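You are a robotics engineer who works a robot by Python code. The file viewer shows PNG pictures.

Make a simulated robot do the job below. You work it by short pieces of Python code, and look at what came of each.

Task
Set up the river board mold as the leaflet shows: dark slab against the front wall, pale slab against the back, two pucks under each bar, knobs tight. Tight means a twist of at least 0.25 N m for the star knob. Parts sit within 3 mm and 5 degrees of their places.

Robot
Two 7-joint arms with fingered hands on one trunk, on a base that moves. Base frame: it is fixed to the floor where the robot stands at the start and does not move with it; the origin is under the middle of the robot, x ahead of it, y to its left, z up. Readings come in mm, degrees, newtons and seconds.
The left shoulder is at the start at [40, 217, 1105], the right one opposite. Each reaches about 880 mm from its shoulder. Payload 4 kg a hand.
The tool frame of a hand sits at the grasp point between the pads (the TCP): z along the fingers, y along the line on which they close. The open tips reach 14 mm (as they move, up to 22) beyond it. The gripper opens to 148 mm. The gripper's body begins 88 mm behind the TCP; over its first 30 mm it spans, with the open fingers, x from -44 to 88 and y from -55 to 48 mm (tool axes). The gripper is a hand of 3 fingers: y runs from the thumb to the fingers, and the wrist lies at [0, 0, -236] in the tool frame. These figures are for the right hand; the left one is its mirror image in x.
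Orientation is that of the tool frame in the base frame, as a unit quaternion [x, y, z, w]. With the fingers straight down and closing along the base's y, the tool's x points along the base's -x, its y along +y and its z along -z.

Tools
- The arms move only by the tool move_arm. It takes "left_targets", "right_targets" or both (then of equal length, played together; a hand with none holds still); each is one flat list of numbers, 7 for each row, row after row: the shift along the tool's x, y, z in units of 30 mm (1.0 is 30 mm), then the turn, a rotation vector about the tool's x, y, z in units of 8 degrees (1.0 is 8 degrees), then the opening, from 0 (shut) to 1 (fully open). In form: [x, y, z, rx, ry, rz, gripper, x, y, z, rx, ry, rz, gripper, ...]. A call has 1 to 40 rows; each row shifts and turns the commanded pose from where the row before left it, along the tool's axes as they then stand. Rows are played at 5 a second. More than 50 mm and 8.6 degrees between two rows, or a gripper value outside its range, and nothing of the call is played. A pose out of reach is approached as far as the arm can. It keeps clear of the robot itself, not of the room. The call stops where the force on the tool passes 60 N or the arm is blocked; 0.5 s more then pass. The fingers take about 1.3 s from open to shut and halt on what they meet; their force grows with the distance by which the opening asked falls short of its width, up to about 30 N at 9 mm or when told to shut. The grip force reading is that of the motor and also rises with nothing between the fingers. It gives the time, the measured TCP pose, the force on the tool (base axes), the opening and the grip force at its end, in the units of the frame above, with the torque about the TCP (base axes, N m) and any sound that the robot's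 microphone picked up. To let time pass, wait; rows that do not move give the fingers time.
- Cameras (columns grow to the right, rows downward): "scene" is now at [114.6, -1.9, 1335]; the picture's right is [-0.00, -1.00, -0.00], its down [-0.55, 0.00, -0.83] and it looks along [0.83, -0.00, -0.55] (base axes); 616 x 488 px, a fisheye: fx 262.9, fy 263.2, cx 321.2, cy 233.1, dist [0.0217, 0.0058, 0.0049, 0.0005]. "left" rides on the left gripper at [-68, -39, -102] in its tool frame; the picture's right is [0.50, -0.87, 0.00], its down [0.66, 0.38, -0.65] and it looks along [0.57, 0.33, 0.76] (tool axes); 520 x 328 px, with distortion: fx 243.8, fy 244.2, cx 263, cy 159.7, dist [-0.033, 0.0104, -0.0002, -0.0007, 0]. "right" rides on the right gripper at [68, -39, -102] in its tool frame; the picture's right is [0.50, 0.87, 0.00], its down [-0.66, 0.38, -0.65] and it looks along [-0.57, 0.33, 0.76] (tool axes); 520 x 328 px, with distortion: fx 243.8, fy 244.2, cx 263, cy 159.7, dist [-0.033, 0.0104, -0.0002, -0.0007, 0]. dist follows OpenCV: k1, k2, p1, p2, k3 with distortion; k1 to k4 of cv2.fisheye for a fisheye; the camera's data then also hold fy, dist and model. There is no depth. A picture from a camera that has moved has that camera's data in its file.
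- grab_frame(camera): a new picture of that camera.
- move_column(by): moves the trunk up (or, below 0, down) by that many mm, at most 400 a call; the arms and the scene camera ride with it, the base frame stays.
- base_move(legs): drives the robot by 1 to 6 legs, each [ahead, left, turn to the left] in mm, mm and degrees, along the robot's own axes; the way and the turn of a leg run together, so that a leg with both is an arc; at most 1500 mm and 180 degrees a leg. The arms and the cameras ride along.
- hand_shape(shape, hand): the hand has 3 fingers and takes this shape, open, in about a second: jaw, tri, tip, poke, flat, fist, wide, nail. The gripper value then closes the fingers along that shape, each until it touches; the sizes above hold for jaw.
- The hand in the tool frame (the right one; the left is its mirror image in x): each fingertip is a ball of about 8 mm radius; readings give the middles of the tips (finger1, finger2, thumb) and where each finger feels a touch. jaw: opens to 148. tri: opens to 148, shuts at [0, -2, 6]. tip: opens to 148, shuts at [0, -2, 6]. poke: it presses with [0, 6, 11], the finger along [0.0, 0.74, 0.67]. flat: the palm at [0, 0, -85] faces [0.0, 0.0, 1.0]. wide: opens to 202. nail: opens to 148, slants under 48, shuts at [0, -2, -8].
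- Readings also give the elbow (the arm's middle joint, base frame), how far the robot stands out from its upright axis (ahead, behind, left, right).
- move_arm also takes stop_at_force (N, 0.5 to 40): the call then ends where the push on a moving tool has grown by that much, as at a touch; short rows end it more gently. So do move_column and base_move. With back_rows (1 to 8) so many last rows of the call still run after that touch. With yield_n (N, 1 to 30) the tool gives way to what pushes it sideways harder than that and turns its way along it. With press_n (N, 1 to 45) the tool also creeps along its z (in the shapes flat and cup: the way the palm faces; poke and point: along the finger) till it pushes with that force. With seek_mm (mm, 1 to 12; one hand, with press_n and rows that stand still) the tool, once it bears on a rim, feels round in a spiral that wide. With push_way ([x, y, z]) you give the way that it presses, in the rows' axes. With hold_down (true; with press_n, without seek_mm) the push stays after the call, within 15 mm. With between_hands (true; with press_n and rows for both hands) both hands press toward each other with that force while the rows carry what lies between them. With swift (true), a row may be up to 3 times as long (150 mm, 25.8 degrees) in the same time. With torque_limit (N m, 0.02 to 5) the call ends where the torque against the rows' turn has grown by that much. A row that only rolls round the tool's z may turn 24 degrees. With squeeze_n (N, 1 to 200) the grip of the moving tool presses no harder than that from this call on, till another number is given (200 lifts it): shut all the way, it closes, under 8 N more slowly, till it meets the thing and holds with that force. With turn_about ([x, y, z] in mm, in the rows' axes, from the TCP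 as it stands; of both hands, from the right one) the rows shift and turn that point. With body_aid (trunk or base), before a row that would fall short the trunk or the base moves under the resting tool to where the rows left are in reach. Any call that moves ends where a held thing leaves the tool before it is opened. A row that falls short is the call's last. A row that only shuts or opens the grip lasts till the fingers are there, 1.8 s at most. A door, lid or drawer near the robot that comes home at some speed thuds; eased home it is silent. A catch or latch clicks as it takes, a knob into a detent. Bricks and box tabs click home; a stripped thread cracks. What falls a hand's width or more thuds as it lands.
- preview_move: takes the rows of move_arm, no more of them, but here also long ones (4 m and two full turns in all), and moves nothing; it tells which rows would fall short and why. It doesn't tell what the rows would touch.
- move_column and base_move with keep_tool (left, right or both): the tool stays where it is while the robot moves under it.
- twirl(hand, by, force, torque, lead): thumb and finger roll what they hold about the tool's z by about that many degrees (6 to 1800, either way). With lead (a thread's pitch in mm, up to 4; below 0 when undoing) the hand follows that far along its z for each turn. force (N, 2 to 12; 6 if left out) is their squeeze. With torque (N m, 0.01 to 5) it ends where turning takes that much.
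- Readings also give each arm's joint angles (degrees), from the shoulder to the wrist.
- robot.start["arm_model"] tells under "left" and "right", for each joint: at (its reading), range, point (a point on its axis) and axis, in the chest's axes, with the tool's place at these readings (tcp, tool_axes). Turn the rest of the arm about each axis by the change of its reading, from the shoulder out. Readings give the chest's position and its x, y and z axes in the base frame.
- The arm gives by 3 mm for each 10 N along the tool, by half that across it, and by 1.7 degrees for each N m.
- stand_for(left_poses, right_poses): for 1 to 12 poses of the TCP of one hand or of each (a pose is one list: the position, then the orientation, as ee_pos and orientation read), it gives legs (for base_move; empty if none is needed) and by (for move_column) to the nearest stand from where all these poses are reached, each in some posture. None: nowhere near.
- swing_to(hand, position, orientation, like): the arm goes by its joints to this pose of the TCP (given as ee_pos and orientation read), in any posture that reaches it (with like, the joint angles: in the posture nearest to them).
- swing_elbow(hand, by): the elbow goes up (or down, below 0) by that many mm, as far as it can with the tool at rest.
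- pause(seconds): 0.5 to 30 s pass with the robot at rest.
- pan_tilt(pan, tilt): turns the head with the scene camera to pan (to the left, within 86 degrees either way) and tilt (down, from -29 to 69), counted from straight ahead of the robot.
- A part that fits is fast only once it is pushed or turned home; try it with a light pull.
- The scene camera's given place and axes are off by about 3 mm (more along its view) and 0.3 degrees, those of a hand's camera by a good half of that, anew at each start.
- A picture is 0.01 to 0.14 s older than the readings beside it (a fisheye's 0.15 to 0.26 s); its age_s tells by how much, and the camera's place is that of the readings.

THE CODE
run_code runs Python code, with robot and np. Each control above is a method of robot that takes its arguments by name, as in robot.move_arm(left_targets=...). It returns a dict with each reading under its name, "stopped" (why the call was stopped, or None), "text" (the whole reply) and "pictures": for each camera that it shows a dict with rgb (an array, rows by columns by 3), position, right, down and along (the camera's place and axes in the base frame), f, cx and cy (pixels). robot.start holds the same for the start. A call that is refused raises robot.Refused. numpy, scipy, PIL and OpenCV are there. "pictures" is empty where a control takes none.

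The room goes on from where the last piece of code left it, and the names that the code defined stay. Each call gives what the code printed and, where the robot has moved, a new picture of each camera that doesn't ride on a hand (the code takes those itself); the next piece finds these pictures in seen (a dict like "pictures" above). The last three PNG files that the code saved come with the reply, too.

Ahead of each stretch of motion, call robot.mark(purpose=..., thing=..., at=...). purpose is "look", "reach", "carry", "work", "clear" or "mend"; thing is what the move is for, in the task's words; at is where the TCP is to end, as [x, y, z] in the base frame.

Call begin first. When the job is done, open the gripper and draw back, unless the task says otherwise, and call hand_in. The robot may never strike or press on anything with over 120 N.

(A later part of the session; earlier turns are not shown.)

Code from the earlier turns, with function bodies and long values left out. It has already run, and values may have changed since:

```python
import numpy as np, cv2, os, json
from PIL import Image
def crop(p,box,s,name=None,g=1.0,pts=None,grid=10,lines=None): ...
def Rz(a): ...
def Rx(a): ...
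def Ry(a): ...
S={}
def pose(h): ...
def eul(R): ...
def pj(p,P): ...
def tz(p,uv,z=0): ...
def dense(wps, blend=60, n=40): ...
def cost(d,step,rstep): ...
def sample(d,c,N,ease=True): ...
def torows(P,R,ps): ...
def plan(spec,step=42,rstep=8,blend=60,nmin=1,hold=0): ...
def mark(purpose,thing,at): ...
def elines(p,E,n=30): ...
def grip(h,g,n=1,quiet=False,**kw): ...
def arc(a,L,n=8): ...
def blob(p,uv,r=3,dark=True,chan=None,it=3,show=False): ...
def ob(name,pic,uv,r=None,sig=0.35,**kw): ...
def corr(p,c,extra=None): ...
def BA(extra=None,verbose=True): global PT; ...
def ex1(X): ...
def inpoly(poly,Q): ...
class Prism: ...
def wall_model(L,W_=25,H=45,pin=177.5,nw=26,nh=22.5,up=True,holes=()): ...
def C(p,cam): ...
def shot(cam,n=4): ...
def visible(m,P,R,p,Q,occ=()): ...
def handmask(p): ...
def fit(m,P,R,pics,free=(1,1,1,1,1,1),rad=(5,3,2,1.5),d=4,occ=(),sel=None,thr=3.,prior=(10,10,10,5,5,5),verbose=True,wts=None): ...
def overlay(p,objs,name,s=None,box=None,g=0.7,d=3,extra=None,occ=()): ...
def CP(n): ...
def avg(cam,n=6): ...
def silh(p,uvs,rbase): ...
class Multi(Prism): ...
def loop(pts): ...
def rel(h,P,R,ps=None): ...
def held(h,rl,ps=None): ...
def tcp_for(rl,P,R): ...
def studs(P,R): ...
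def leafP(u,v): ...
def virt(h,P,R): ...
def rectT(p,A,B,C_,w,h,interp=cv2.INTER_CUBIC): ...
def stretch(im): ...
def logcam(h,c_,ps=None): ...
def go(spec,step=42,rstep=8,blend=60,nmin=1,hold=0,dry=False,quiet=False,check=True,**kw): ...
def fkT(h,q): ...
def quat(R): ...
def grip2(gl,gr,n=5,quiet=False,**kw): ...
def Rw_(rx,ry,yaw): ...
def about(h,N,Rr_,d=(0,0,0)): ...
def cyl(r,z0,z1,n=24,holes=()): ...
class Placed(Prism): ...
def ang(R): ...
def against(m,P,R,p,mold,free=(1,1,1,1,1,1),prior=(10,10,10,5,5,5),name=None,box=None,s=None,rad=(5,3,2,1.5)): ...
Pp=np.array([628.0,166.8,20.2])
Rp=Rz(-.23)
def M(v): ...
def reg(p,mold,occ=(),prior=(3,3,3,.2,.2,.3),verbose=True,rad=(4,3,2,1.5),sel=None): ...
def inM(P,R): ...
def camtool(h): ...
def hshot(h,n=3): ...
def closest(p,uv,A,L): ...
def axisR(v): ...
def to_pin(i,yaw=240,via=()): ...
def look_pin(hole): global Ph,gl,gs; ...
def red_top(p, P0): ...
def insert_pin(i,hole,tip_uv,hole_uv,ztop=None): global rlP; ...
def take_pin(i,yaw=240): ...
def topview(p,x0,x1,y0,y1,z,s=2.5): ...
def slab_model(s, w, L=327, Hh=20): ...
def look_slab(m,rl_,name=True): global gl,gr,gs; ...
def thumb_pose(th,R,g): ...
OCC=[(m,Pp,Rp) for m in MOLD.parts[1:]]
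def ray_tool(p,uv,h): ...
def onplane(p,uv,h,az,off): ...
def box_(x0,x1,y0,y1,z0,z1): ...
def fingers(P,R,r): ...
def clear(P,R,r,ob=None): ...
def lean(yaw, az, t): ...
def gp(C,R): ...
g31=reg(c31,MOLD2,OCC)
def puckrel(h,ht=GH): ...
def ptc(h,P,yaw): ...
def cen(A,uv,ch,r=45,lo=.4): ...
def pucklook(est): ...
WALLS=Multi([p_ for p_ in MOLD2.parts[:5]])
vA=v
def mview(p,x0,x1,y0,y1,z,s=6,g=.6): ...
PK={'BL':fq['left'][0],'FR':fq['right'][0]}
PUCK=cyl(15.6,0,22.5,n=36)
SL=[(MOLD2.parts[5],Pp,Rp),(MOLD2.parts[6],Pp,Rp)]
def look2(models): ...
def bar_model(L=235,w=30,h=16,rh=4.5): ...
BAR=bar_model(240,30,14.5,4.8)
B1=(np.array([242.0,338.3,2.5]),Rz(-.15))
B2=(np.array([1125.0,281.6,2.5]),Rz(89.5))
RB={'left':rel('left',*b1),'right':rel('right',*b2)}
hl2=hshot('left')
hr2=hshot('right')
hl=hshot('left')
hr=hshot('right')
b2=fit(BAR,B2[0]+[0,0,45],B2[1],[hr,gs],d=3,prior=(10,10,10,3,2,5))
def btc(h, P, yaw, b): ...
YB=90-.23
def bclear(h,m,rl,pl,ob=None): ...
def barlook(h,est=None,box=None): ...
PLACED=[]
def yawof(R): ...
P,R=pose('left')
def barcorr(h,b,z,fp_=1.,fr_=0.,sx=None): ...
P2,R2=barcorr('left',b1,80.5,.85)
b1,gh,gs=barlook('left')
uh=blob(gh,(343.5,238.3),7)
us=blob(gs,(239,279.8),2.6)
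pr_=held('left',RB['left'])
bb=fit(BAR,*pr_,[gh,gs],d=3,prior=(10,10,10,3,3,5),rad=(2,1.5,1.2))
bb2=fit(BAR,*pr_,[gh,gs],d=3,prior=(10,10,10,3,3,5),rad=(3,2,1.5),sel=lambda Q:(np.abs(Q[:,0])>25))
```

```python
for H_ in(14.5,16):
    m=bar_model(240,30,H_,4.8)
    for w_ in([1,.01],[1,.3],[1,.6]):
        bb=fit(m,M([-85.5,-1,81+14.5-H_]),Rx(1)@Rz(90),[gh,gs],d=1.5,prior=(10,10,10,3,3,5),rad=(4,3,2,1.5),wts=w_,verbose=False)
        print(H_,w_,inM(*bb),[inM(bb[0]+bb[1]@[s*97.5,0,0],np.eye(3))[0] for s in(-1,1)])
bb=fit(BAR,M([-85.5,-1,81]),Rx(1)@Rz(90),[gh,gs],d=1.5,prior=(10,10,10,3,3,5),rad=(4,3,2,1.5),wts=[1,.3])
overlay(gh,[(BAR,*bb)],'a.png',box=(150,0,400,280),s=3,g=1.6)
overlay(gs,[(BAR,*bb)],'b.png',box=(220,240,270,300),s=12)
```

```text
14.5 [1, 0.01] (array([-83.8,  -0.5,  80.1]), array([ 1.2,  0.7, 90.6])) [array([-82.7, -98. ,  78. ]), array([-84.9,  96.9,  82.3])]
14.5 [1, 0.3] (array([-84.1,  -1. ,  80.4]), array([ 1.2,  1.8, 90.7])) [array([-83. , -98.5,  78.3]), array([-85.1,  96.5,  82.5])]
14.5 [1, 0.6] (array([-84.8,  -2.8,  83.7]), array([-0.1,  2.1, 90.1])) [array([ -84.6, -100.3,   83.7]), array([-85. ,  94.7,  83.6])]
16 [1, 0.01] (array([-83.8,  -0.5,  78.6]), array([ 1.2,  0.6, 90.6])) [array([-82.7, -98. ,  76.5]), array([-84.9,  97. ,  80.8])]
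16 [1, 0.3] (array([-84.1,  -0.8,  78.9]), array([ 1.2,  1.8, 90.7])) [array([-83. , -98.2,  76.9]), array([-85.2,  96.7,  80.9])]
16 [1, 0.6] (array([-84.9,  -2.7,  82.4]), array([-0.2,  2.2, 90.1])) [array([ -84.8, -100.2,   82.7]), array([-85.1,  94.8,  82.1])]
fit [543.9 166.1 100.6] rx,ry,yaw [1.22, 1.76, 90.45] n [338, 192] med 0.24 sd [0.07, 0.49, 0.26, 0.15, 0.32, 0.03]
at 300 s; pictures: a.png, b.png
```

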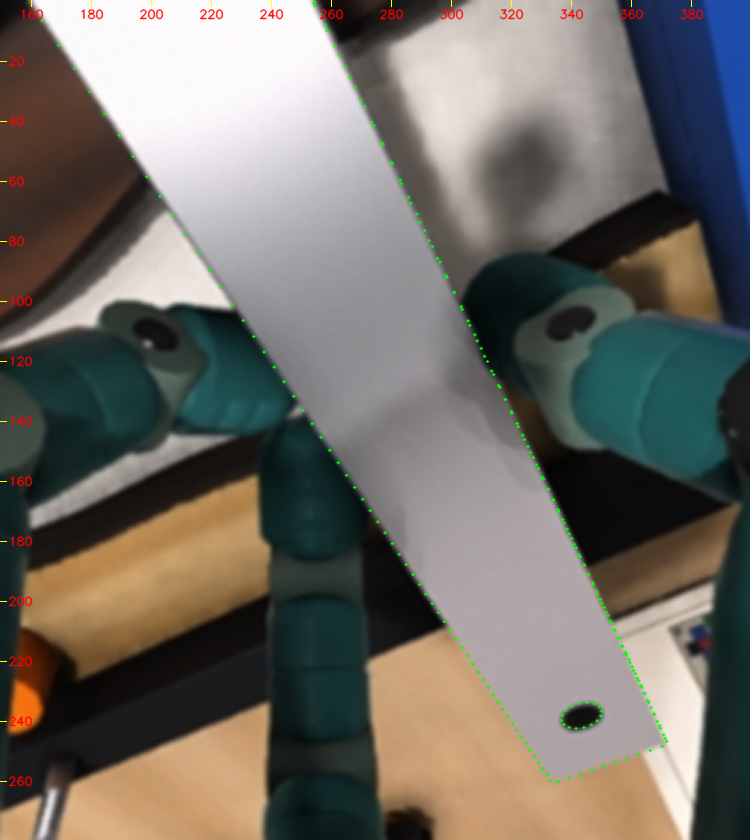

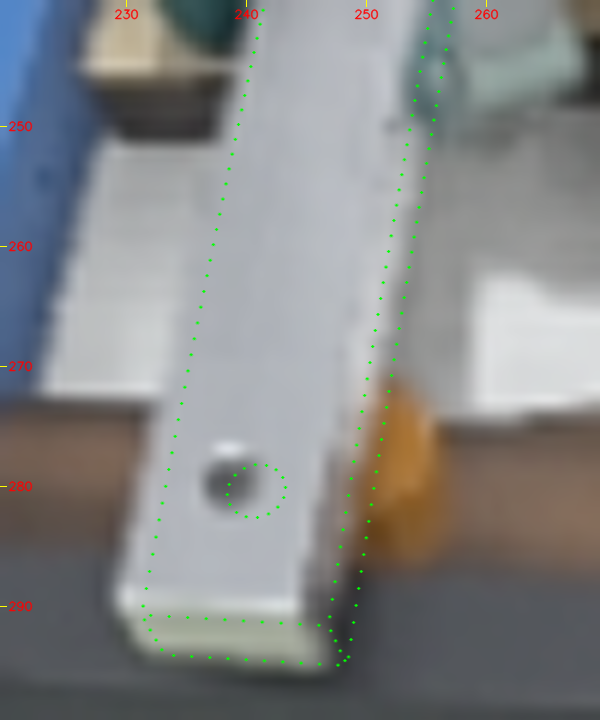

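```python
PKm={k:inM(PK[k],np.eye(3))[0] for k in PK}; PKm['FR']=np.array([85.3,-60.6,20]); PKm['BL']=np.array([-85.1,62,20]); PKm['FL']=np.array([-85.4,-61.9,20]); PKm['BR']=np.array([85.6,62.2,20])
STUD=cyl(4,50,74,n=16)
MOLD3=Multi(list(WALLS.parts)+[Placed(PUCK,PKm[k],np.eye(3)) for k in PKm])
p0_=hshot('left',6); gs=reg(shot('scene',8),WALLS,list(OCC)+SL+[(BAR,*bb)])
oc=list(OCC)+SL+[(BAR,*bb)]
g1=reg(p0_,MOLD3,oc,prior=(3,3,3,.3,.3,.3)); g2=reg(p0_,MOLD3,oc,prior=(1.5,1.5,1.5,.05,.05,.05),rad=(3,2,1.5))
for g_ in(p0_,g1,g2):
    b_=fit(BAR,*bb,[g_],d=1.5,prior=(10,10,10,3,3,5),rad=(4,3,2,1.5),verbose=False); print(inM(*b_),[inM(b_[0]+b_[1]@[s*97.5,0,0],np.eye(3))[0] for s in(-1,1)])
overlay(g1,[(MOLD3,Pp,Rp)],'a.png',box=(0,0,260,300),s=4,occ=oc,d=4,extra=np.array([M([85,97.5,74])]))
overlay(g1,[(MOLD3,Pp,Rp)],'b.png',box=(300,0,500,220),s=4,occ=oc,d=4)
overlay(gs,[(MOLD3,Pp,Rp)],'c.png',box=(185,250,345,325),s=8,occ=oc,d=5,extra=np.array([M([85,-97.5,74])]))
```

```text
fit [627.9 166.8  20.2] rx,ry,yaw [0.44, 0.06, -0.19] n [1074] med 0.21 sd [0.1, 0.18, 0.22, 0.11, 0.1, 0.05]
fit [626.5 166.1  22.6] rx,ry,yaw [0.25, -0.28, -0.55] n [316] med 0.29 sd [0.11, 0.09, 0.09, 0.1, 0.05, 0.06]
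fit [626.5 166.1  22.7] rx,ry,yaw [0.18, -0.27, -0.56] n [312] med 0.27 sd [0.12, 0.07, 0.09, 0.1, 0.05, 0.06]
(array([-86.3,  -2.3,  81.3]), array([ 2.2,  0.4, 90.1])) [array([-86.1, -99.7,  77.6]), array([-86.5,  95.2,  85.1])]
(array([-84.6,  -2.5,  79.5]), array([ 2.1,  1.4, 90.5])) [array([-83.8, -99.9,  76. ]), array([-85.4,  95. ,  83.1])]
(array([-84.6,  -2.6,  79.5]), array([ 2.2,  1.4, 90.5])) [array([ -83.8, -100. ,   75.8]), array([-85.4,  94.8,  83.2])]
at 300 s; pictures: a.png, b.png, c.png
```

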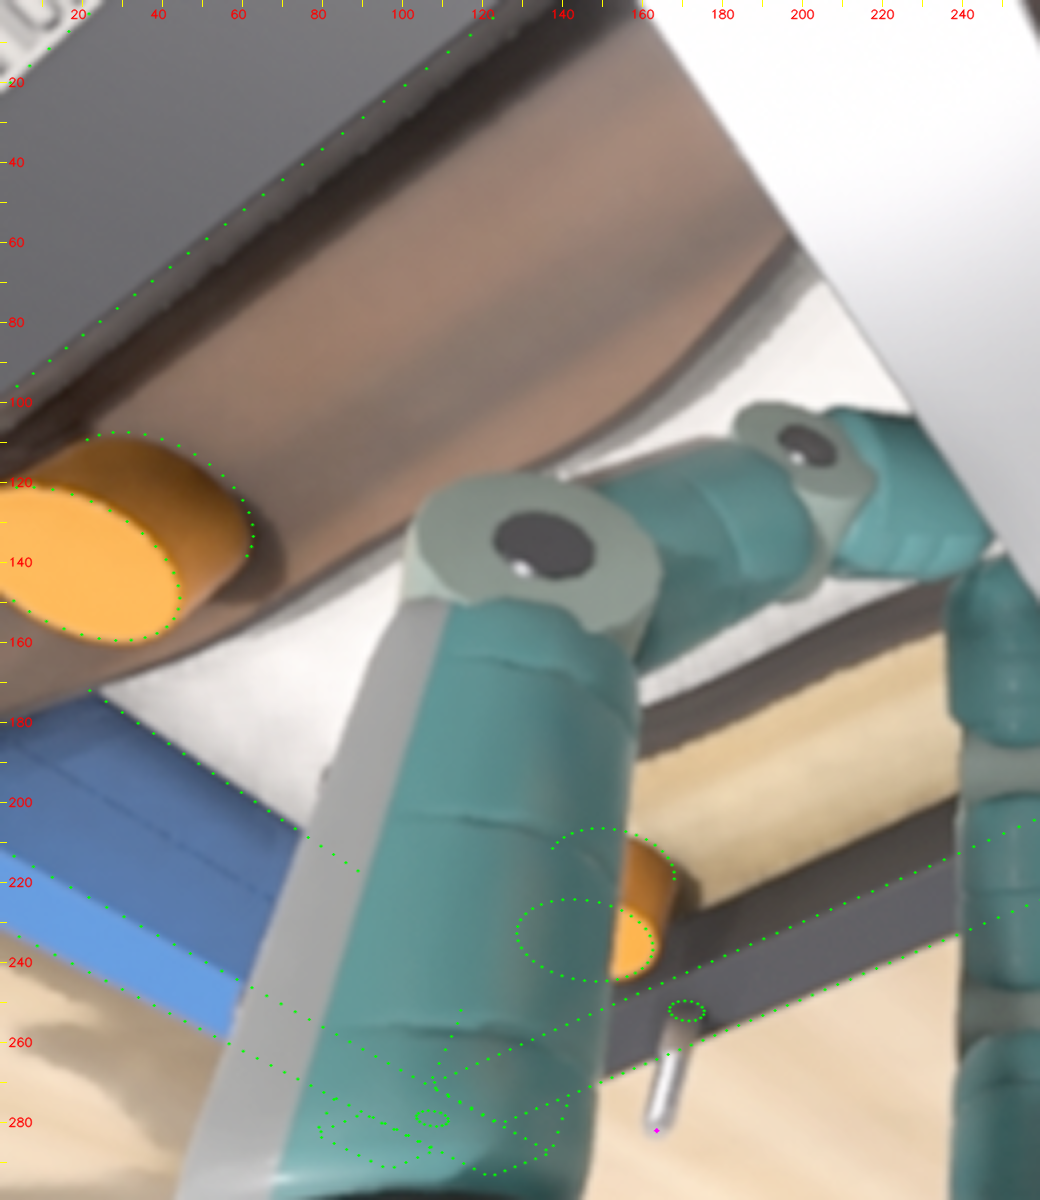

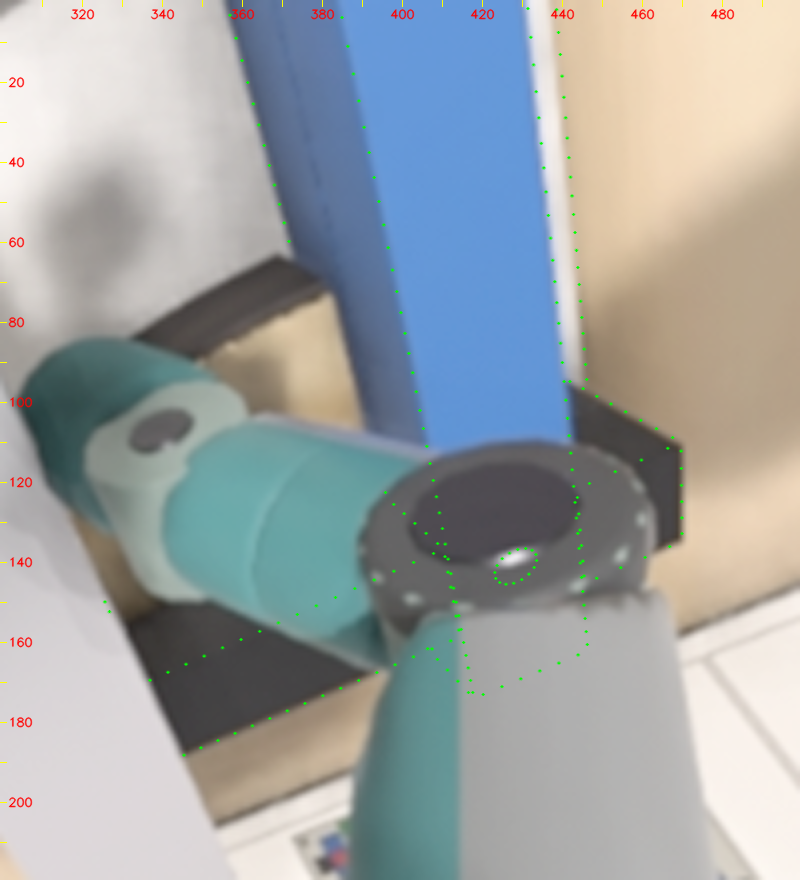

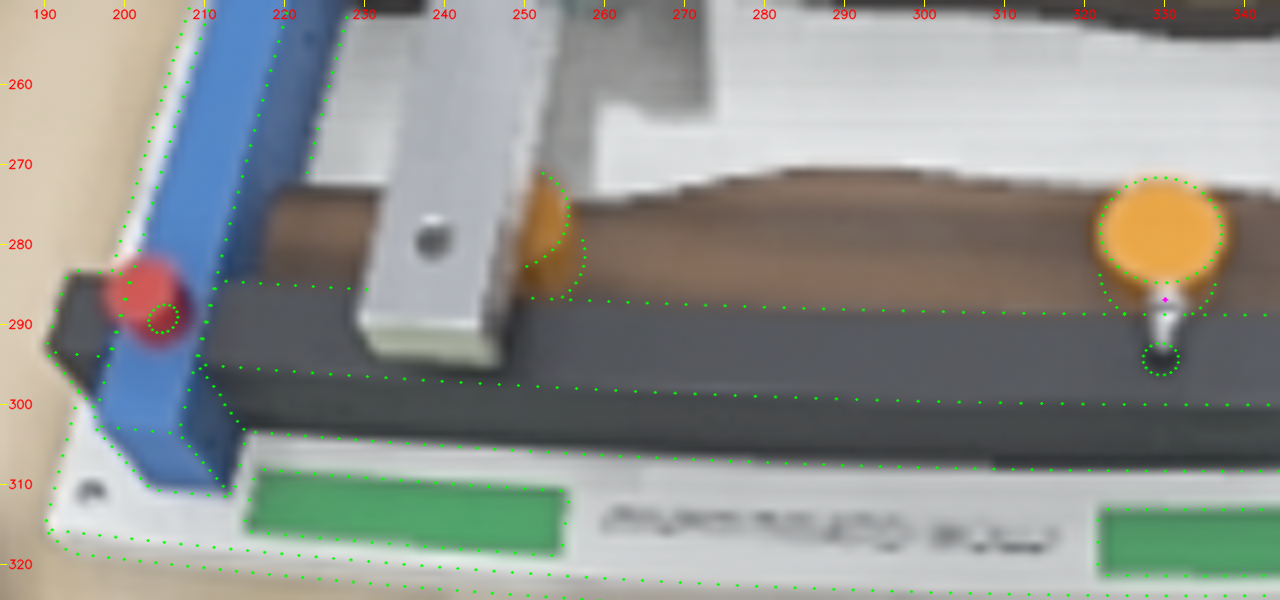

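```python
def handonly(p_,est,m=None): return fit(m or BAR,*est,[p_],d=1.5,prior=(10,10,10,5,5,5),rad=(6,4,3,2,1.5),verbose=False)
def pr(b):
    ax=b[1][:,0]; return 'P',b[0].round(1),'yaw',round(yawof(b[1]),2),'pitch',round(np.degrees(np.arcsin(ax[2])),2),'roll',round(np.degrees(np.arcsin(b[1][2,1])),2)
for nm,p_,est in(('flat L',hl2,(B1[0]+[2,2,2],B1[1])),('lifted L',hl,(np.array([244.1,340.3,49.3]),Rz(-2.4))),('flat R',hr2,(B2[0]+[0,0,3],B2[1])),('lifted R',hr,b2)):
    b_=handonly(p_,est); print(nm,pr(b_))
b_=handonly(hl2,(B1[0]+[2,2,2],B1[1])); overlay(hl2,[(BAR,*b_)],'a.png',box=(130,0,400,280),s=3,g=1.)
print(pr(handonly(p0_,bb)))
for w_ in(28,29,30,31):
    m=bar_model(240,w_,14.5,4.8); print(w_,pr(handonly(hl2,(B1[0]+[2,2,2],B1[1]),m)),inM(*handonly(g1,bb,m)))
```

```text
flat L ('P', array([241.6, 341. ,   6.5]), 'yaw', np.float64(-1.94), 'pitch', np.float64(0.0), 'roll', np.float64(-0.18))
lifted L ('P', array([240.8, 340. ,  49.6]), 'yaw', np.float64(-2.37), 'pitch', np.float64(1.8), 'roll', np.float64(-0.38))
flat R ('P', array([1126.3,  283.1,    5.8]), 'yaw', np.float64(88.71), 'pitch', np.float64(-0.1), 'roll', np.float64(2.06))
lifted R ('P', array([1124.2,  284.3,   49.5]), 'yaw', np.float64(88.3), 'pitch', np.float64(-0.59), 'roll', np.float64(2.78))
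('P', array([541.5, 164.1, 101.7]), 'yaw', np.float64(89.92), 'pitch', np.float64(2.36), 'roll', np.float64(1.15))
28 ('P', array([229.6, 342.2,  13. ]), 'yaw', np.float64(-1.95), 'pitch', np.float64(-0.02), 'roll', np.float64(-0.39)) (array([-85.4, -15. ,  86.2]), array([ 2.2,  1.4, 90.5]))
29 ('P', array([235.3, 341.6,   9.8]), 'yaw', np.float64(-1.94), 'pitch', np.float64(0.04), 'roll', np.float64(-0.26)) (array([-85. ,  -8.7,  82.9]), array([ 2.1,  1.4, 90.5]))
30 ('P', array([241.6, 341. ,   6.5]), 'yaw', np.float64(-1.94), 'pitch', np.float64(0.0), 'roll', np.float64(-0.18)) (array([-84.6,  -2.5,  79.5]), array([ 2.1,  1.4, 90.5]))
31 ('P', array([246.6, 340.5,   3.3]), 'yaw', np.float64(-1.93), 'pitch', np.float64(0.16), 'roll', np.float64(0.13)) (array([-84.2,   3.1,  76.2]), array([ 2.2,  1.4, 90.5]))
at 300 s; pictures: a.png
```

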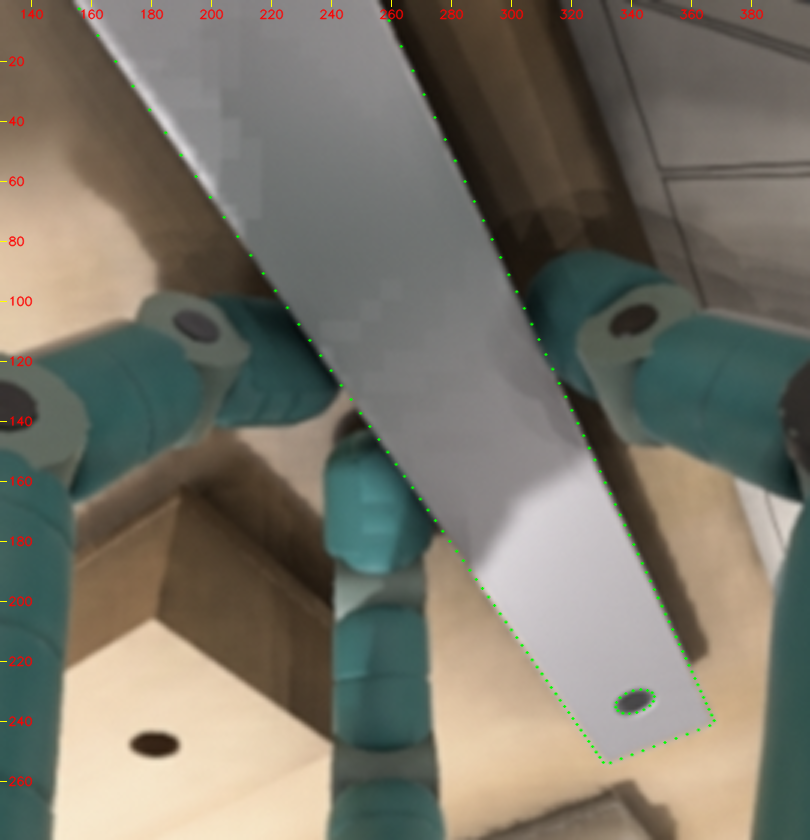

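```python
Image.fromarray(np.vstack([np.hstack([crop(p_,bx,7,g=.7) for bx in((145,0,215,70),(240,0,310,70))]) for p_ in(hl2,p0_)])).save('a.png')
Image.fromarray(np.hstack([crop(p_,(300,190,385,270),7,g=1.) for p_ in(hl2,p0_)])).save('b.png')
print(S['left_touch'],S['left_fingertips'])
```

```text
[[-13.0, 3.0, 5.8], [6.3, 3.2, 5.5], [0.4, -27.1, 5.2]] [[-13.5, 8.0, 2.5], [5.2, 9.0, 2.9], [0.0, -31.8, 7.0]]
at 300 s; pictures: a.png, b.png
```

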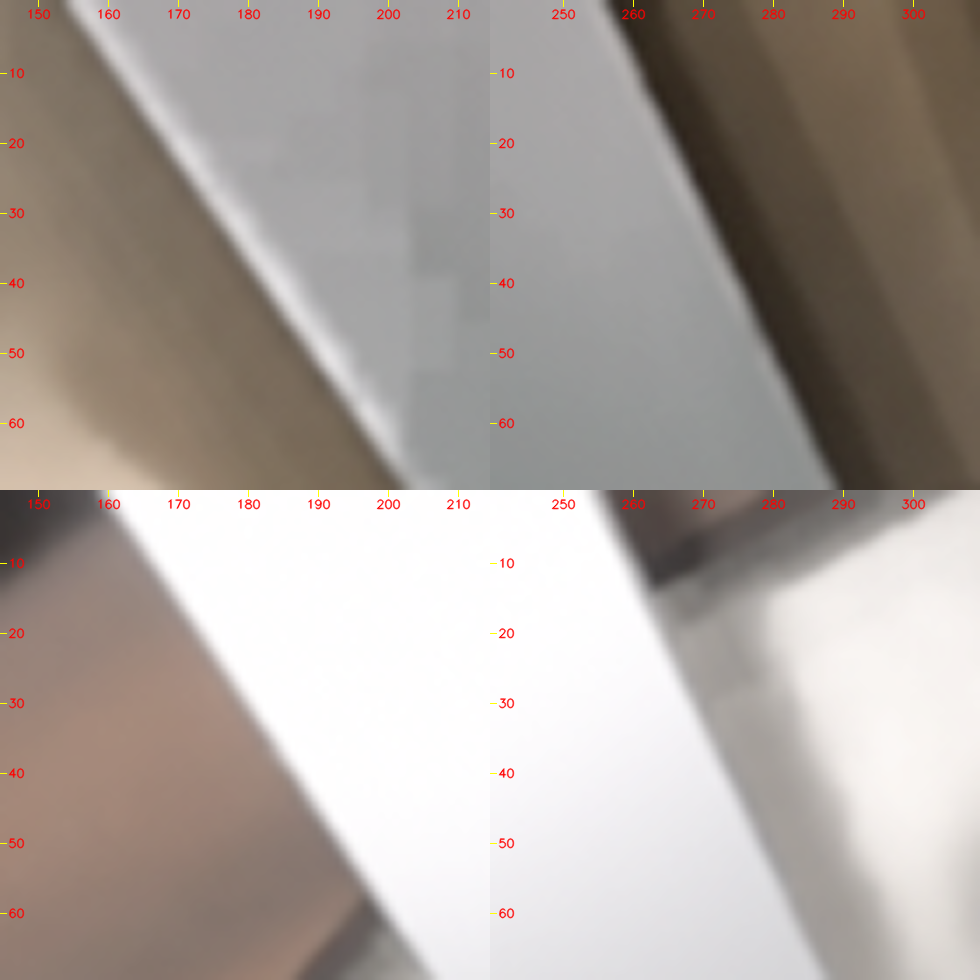

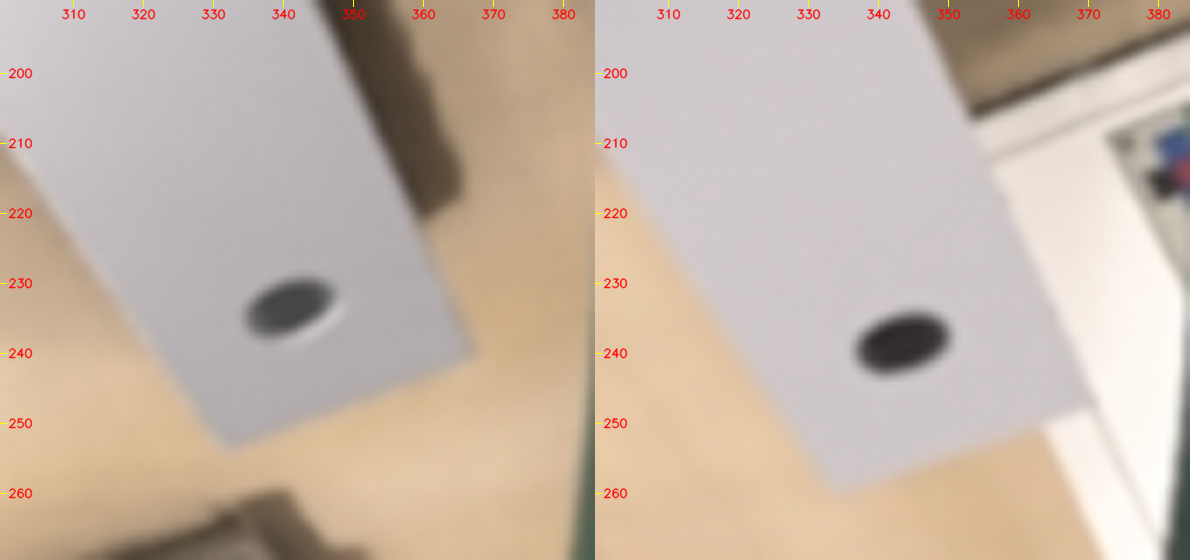

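```python
Cb=M([-85.4,-1.4,80.3])
P2,R2=about('left',Cb,Rx(-1.2)@Rz(.1),[.4,1.4,0])
PS=pose('left')
go({'left':[(P2,R2,0,.3)]},quiet=True)
P,R=pose('left')
r=go({'left':[(P+[0,0,-16],R,0,.2)]},stop_at_force=3.5,blend=0)
print(pose('left')[0]-P)
def quick(h,est):
    oc=list(OCC)+SL+[(BAR,*est)]+PLACED
    gs=reg(shot('scene',6),MOLD3,oc,verbose=False); gh=reg(hshot(h),MOLD3,oc,prior=(2,2,2,.1,.1,.1),verbose=False)
    b_=handonly(gh,est); print('hand',inM(*b_),[inM(b_[0]+b_[1]@[s*97.5,0,0],np.eye(3))[0] for s in(-1,1)])
    sx=-85 if h=='left' else 85; tops=np.array([M([sx,y,74]) for y in(-97.5,97.5)])
    overlay(gh,[(BAR,*b_)],'a.png',box=(100,0,420,328),s=3,extra=tops)
    u=pj(gs,tops[:1])[0].astype(int); crop(gs,(u[0]-25,u[1]-35,u[0]+25,u[1]+20),12,'b.png',pts=pj(gs,tops[:1]))
    return b_,gh,gs
b1,gh,gs=quick('left',(M([-85,0,80.3])+pose('left')[0]-P,Rx(.8)@Rz(90)))
```

```text
stopped: None t 301.9
  > left_touch [[-12.5, 3.3, 3.9], [6.2, 2.9, 6.0], [0.3, -27.0, 6.1]]
  > right_touch [[6.9, 5.7, 3.7], [-9.7, 5.0, 3.4], [0.6, -25.2, 5.9]]
  > left joints allow a turn about the tool's z of [310.0, -70.0]
left T [555.8 169.   97. ] rx,ry,yaw [ -3.7   6.1 -89. ] F [ 0.9 -0.3 -2.9] M [-0.03, -0.05, -0.02] open 32.8 grip 11.1
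   q [86.3, 31.0, -83.7, 110.5, -134.5, 127.2, 125.4] elbow [315.4  98.2 308.9] tips [[-13.5, 8.0, 2.5], [5.2, 9.0, 2.9], [0.0, -31.8, 7.0]]
[ -0.1   0.2 -15.3]
hand (array([-83.8,   0.3,  64. ]), array([ 0.4,  0.8, 90.5])) [array([-83. , -97.2,  63.3]), array([-84.5,  97.8,  64.8])]
at 302 s; pictures: scene, a.png, b.png
```

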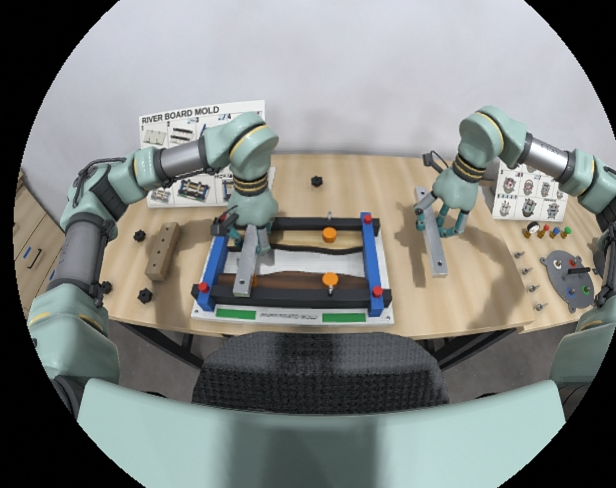

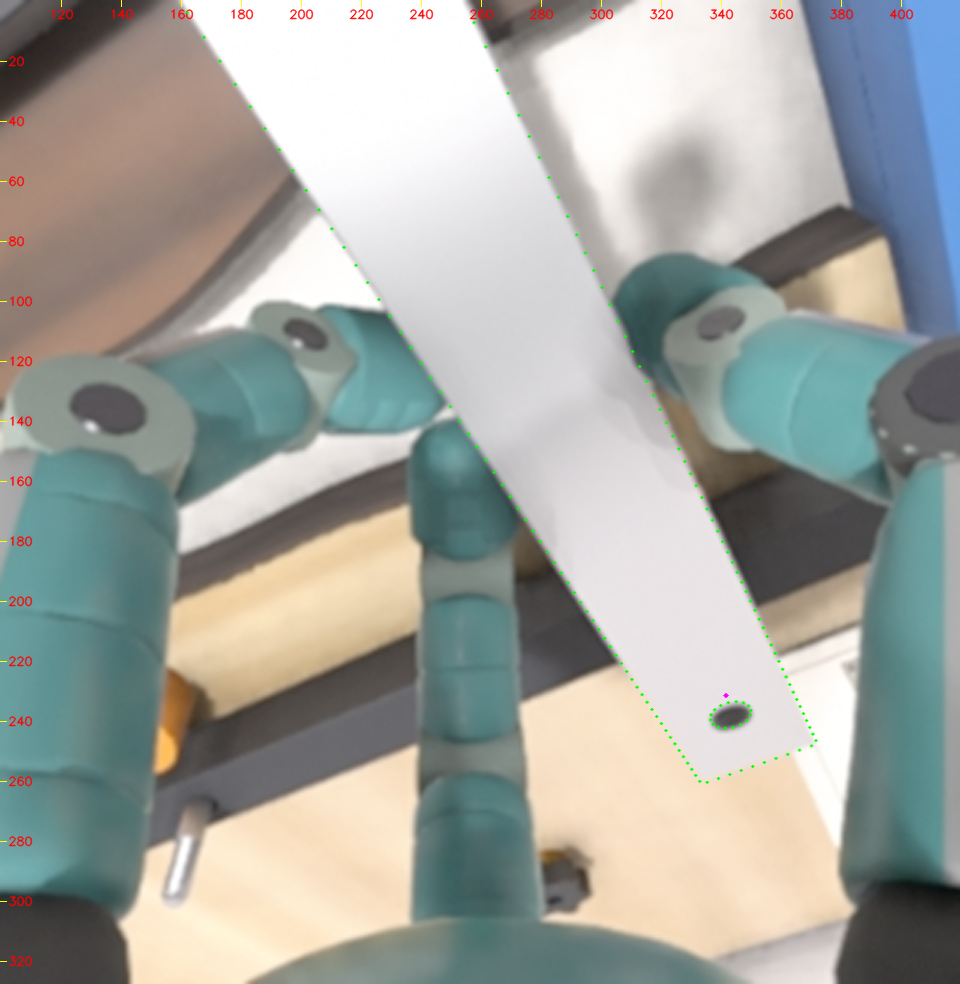

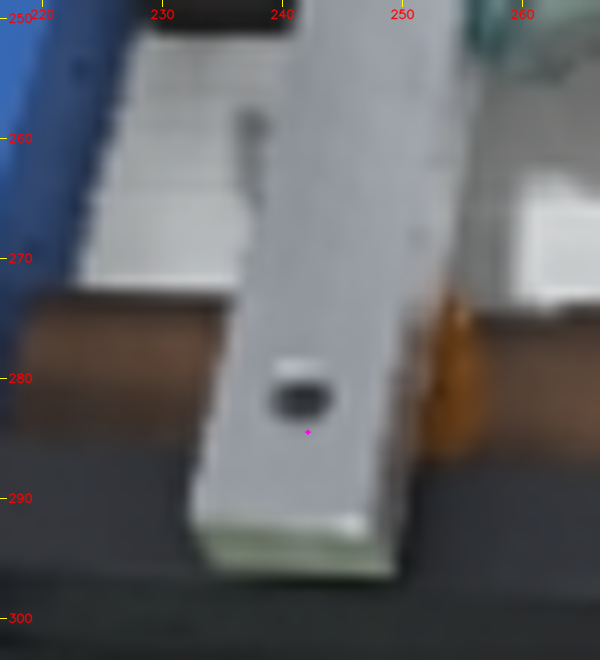

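```python
P,R=pose('left')
r=go({'left':[(P+[0,0,-27],R,0,.3)]},stop_at_force=5,blend=0)
print(pose('left')[0]-P)
b1,gh,gs=quick('left',(b1[0]+pose('left')[0]-P,b1[1]))
```

```text
stopped: stopped in row 3 (left hand): the force on the tool changed by as much as was asked; the commanded pose now lies on the row's line, as far along as the tool got t 303.1
  > left_touch [[-12.7, 2.1, 6.1], [5.3, 2.8, 6.1], [-0.4, -27.4, 5.8]]
  > right_touch [[7.0, 5.5, 4.6], [-10.0, 4.6, 3.8], [0.5, -24.9, 5.9]]
  > left joints allow a turn about the tool's z of [310.0, -70.0]
  > stopped in row 3 (left hand) the force on the tool changed by as much as was asked; the commanded pose now lies on the row's line, as far along as the tool got
left T [556.7 169.8  91.4] rx,ry,yaw [ -3.6   6.  -88.9] F [-0.6 -1.2 -1.7] M [0.0, -0.01, 0.01] open 33.0 grip 11.1
   q [85.7, 31.1, -83.9, 110.4, -134.8, 126.7, 125.6] elbow [313.7  95.5 305.7] tips [[-13.5, 8.0, 2.5], [5.2, 9.0, 2.9], [0.0, -31.8, 7.0]]
[ 1.   0.8 -5.6]
hand (array([-83.3,  -0.6,  58.6]), array([ 1.4, -1.1, 90.5])) [array([-82.4, -98.1,  56.2]), array([-84.1,  96.8,  61.1])]
at 303 s; pictures: scene, a.png, b.png
```

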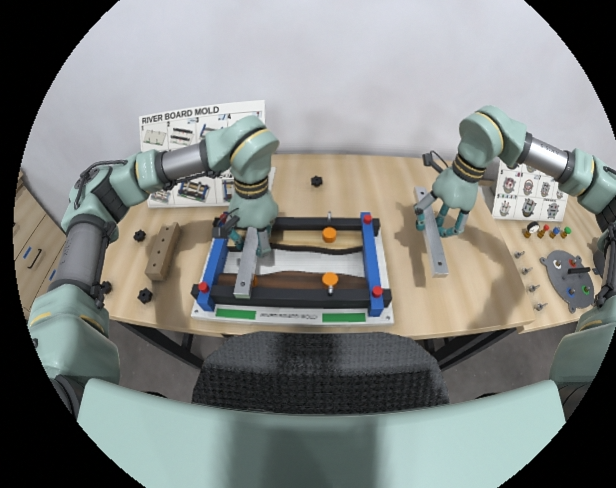

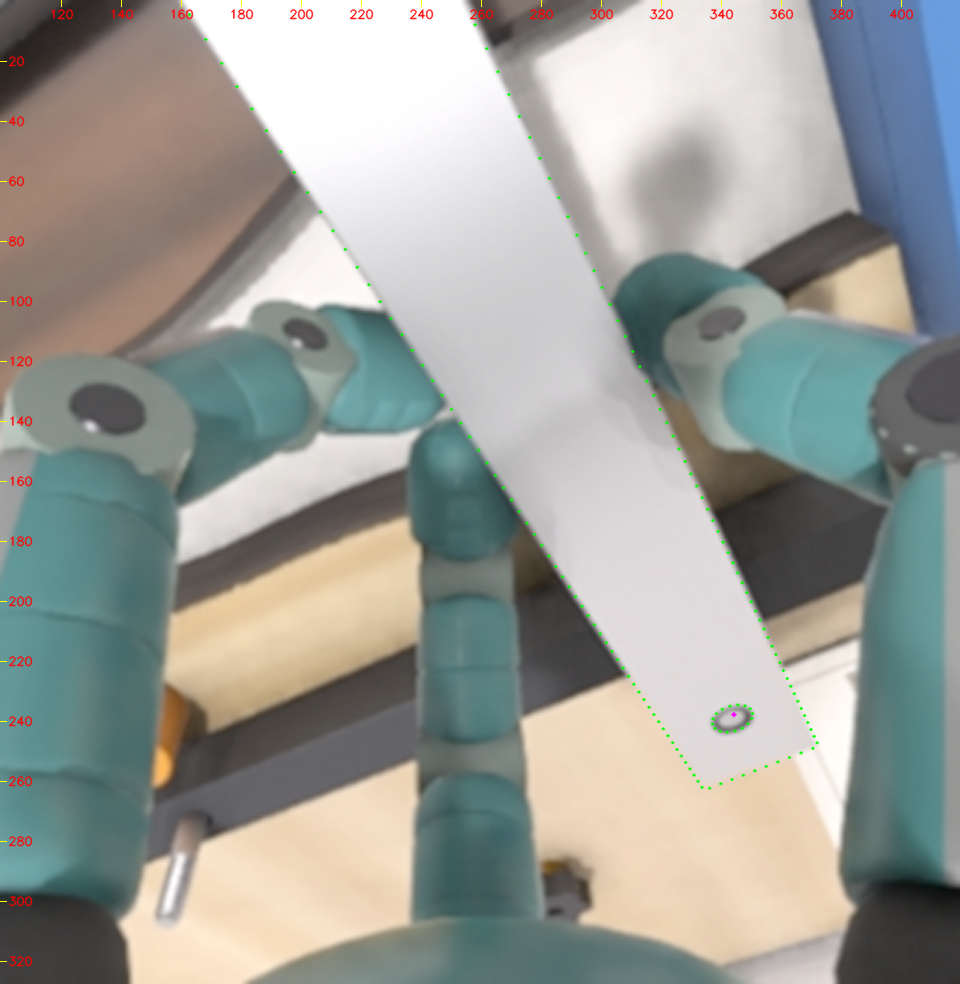

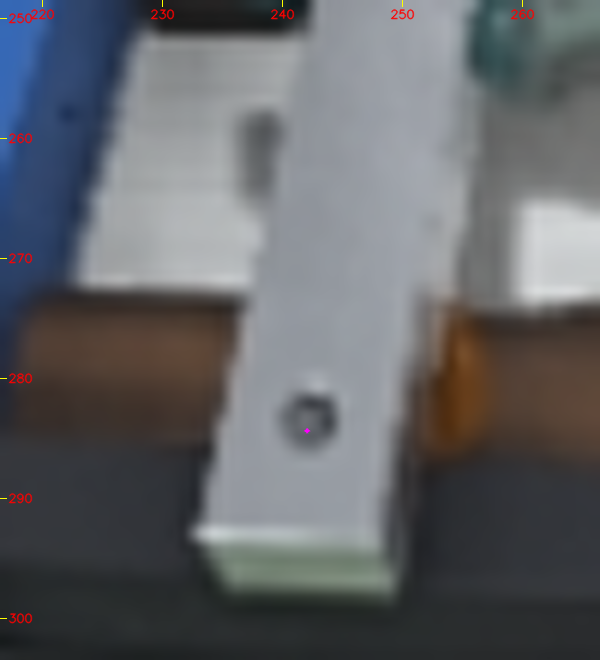

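```python
P,R=pose('left')
r=go({'left':[(P+[-.8,-.9,-2],R,0,.15),(P+[-.8,-.9,-20.5],R,0,.25)]},stop_at_force=7,blend=0)
print(pose('left')[0]-P)
b1,gh,gs=quick('left',(b1[0]+pose('left')[0]-P,b1[1]))
```

```text
stopped: stopped in row 3 (left hand): the force on the tool changed by as much as was asked; the commanded pose now lies on the row's line, as far along as the tool got t 304.2
  > left_touch [[-13.5, 3.4, 3.4], [6.2, 2.8, 6.2], [-0.4, -27.0, 5.7]]
  > right_touch [[7.8, 5.7, 5.7], [-9.9, 4.4, 4.4], [0.1, -25.0, 5.7]]
  > left joints allow a turn about the tool's z of [310.0, -70.0]
  > stopped in row 3 (left hand) the force on the tool changed by as much as was asked; the commanded pose now lies on the row's line, as far along as the tool got
left T [556.8 168.7  88.9] rx,ry,yaw [ -3.7   6.  -89. ] F [ 0.5 -0.2 -3.4] M [-0.03, -0.05, -0.01] open 33.3 grip 10.6
   q [85.5, 31.2, -84.0, 110.7, -134.9, 126.6, 125.7] elbow [310.8  93.3 302.8] tips [[-13.5, 8.0, 2.5], [5.2, 9.0, 2.9], [-0.1, -31.5, 5.9]]
[ 0.  -1.1 -2.5]
hand (array([-84.6,  -3.1,  57.6]), array([ 1.3,  1.3, 90.5])) [array([ -83.7, -100.6,   55.4]), array([-85.4,  94.3,  59.8])]
at 304 s; pictures: scene, a.png, b.png
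```

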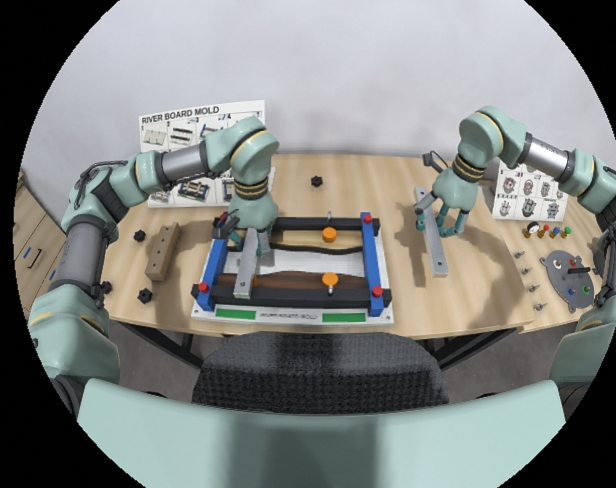

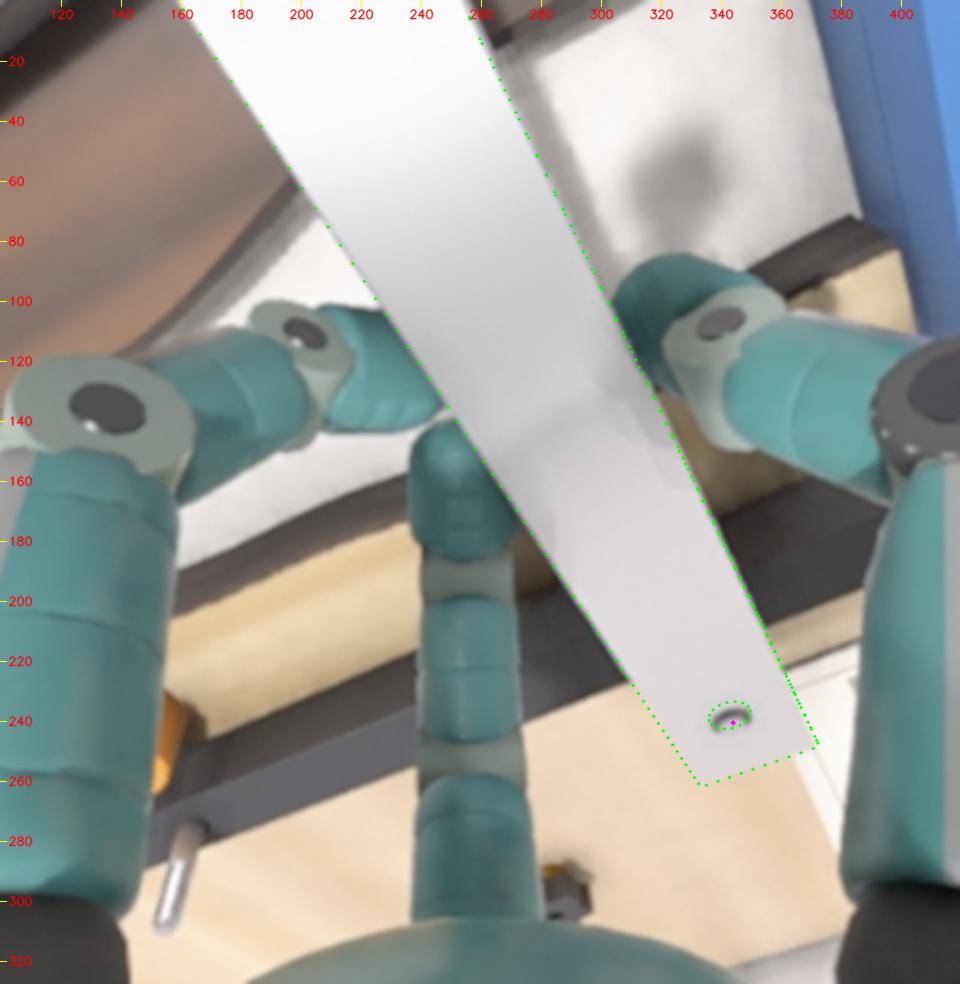

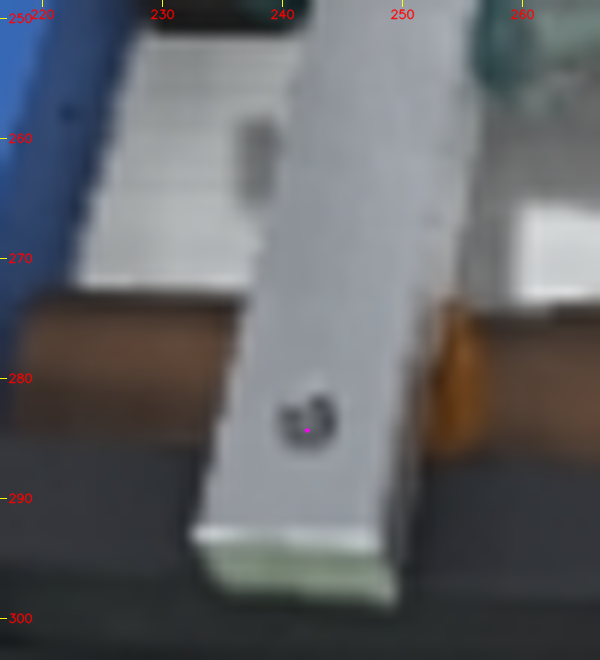

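```python
P,R=pose('left'); gh0=gh; gs0=gs
r=go({'left':[(P+[0,0,-4],R,0,.06)]},blend=0,hold=2)
print(pose('left')[0]-P)
b1,gh,gs=quick('left',(b1[0]+pose('left')[0]-P,b1[1]))
Image.fromarray(np.hstack([crop(p_,(325,222,365,262),14,g=1.8) for p_ in(gh0,gh)])).save('c.png')
```

```text
stopped: None t 305.1
  > left_mean force [1.93, -1.08, -2.17]
  > left_touch [[-13.5, 3.7, 5.0], [6.1, 2.4, 5.8], [0.1, -27.4, 6.0]]
  > right_mean force [0.13, 0.57, -3.69]
  > right_touch [[7.3, 6.4, 5.3], [-10.2, 5.2, 3.8], [0.6, -25.4, 6.3]]
  > left joints allow a turn about the tool's z of [310.0, -70.0]
left T [556.4 167.7  88.5] rx,ry,yaw [ -3.5   6.  -89. ] F [ 3.2 -0.4 -2.2] M [-0.05, -0.06, -0.03] open 33.4 grip 11.0
   q [85.2, 31.4, -84.0, 110.8, -135.0, 126.2, 125.8] elbow [314.1  92.7 303.6] tips [[-13.1, 9.5, 2.9], [5.2, 9.0, 2.9], [-0.1, -31.5, 5.9]]
[-0.4 -1.  -0.4]
hand (array([-84.4,  -7.1,  56. ]), array([ 0.3,  1.1, 90.6])) [array([ -83.4, -104.6,   55.3]), array([-85.4,  90.4,  56.6])]
at 305 s; pictures: scene, a.png, b.png, c.png
```

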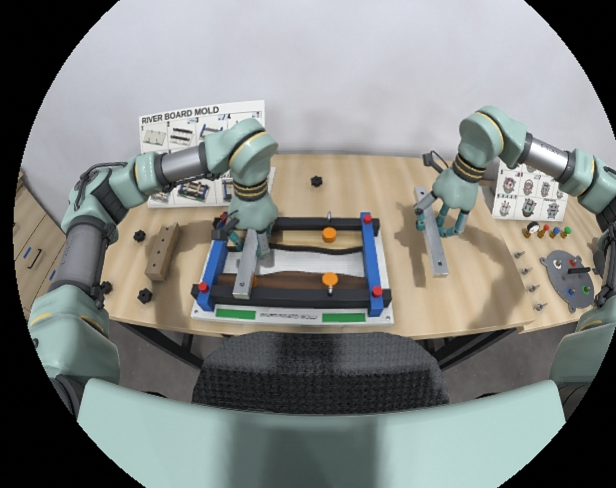

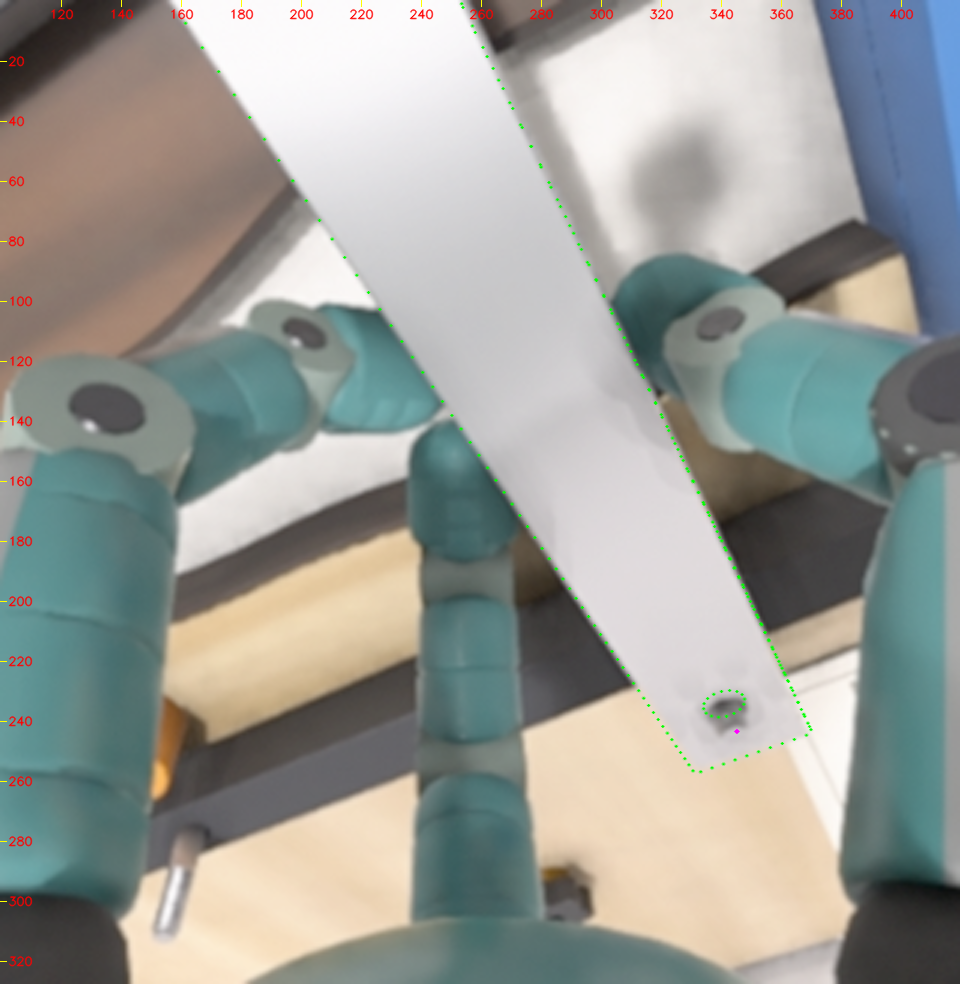

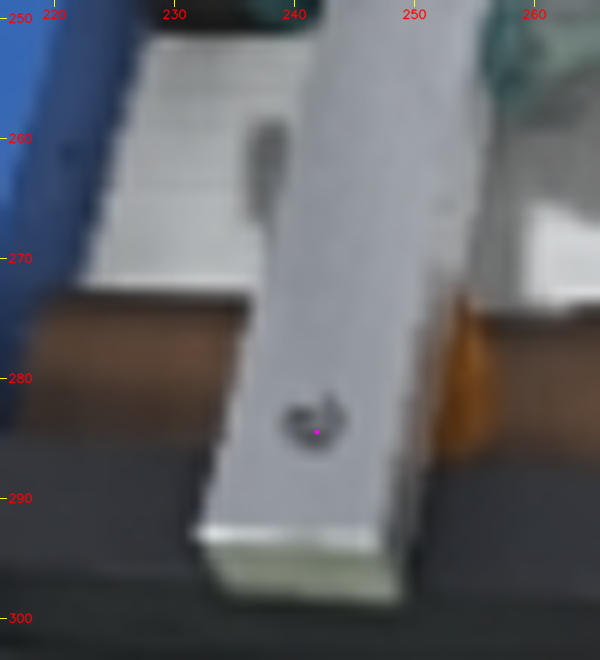

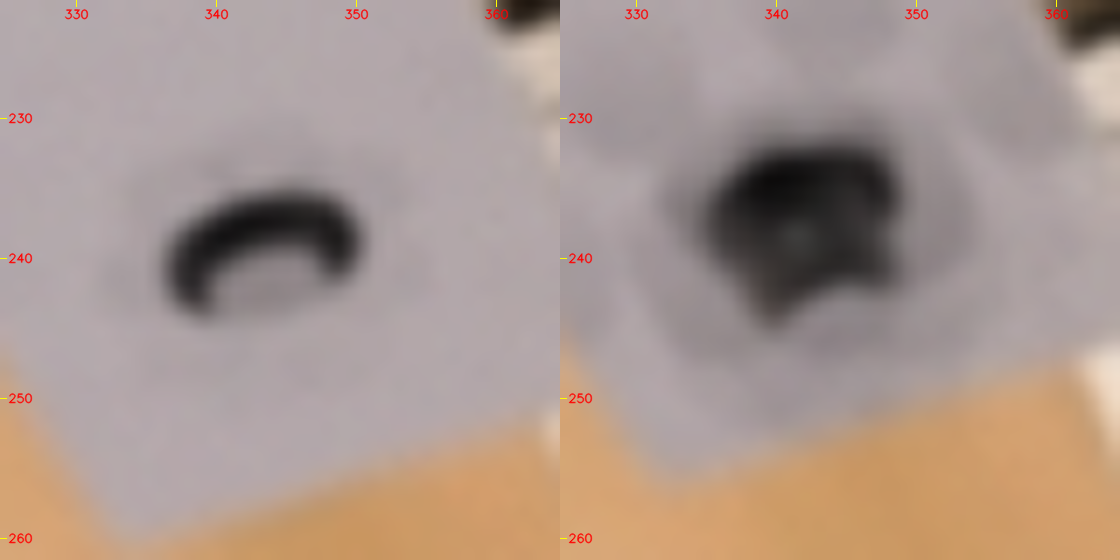

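```python
P,R=pose('left'); gs0=gs
r=go({'left':[(P+[.9,-.8,.3],R,0,.03),(P+[.9,-.8,-5],R,0,.06)]},blend=0,hold=2)
print(pose('left')[0]-P)
b1,gh,gs=quick('left',(b1[0]+[0,4,-4],b1[1]))
Image.fromarray(np.hstack([crop(p_,(228,272,256,306),20,g=1.) for p_ in(gs0,gs)])).save('c.png')
```

```text
stopped: None t 306.6
  > left_mean force [0.75, 0.11, -3.19]
  > left_touch [[-14.0, 2.8, 3.6], [7.3, 3.3, 4.8], [-0.5, -26.5, 6.1]]
  > right_mean force [-0.12, -0.14, -3.31]
  > right_touch [[7.4, 5.9, 4.8], [-10.0, 5.4, 3.7], [-0.1, -24.6, 6.9]]
  > left joints allow a turn about the tool's z of [310.0, -70.0]
left T [556.6 168.   82.4] rx,ry,yaw [ -3.6   6.  -89. ] F [ 0.5 -1.  -4. ] M [0.02, -0.07, -0.02] open 33.5 grip 10.8
   q [84.6, 31.2, -84.2, 110.9, -135.5, 125.9, 126.3] elbow [314.2  94.9 300.5] tips [[-12.9, 6.9, 3.2], [7.0, 9.2, 2.9], [-0.1, -31.5, 5.9]]
[ 0.2  0.3 -6.1]
hand (array([-84.9,  -6.1,  49.1]), array([ 2.1,  1. , 90.6])) [array([ -84. , -103.5,   45.6]), array([-85.8,  91.3,  52.7])]
at 307 s; pictures: scene, a.png, b.png, c.png
```

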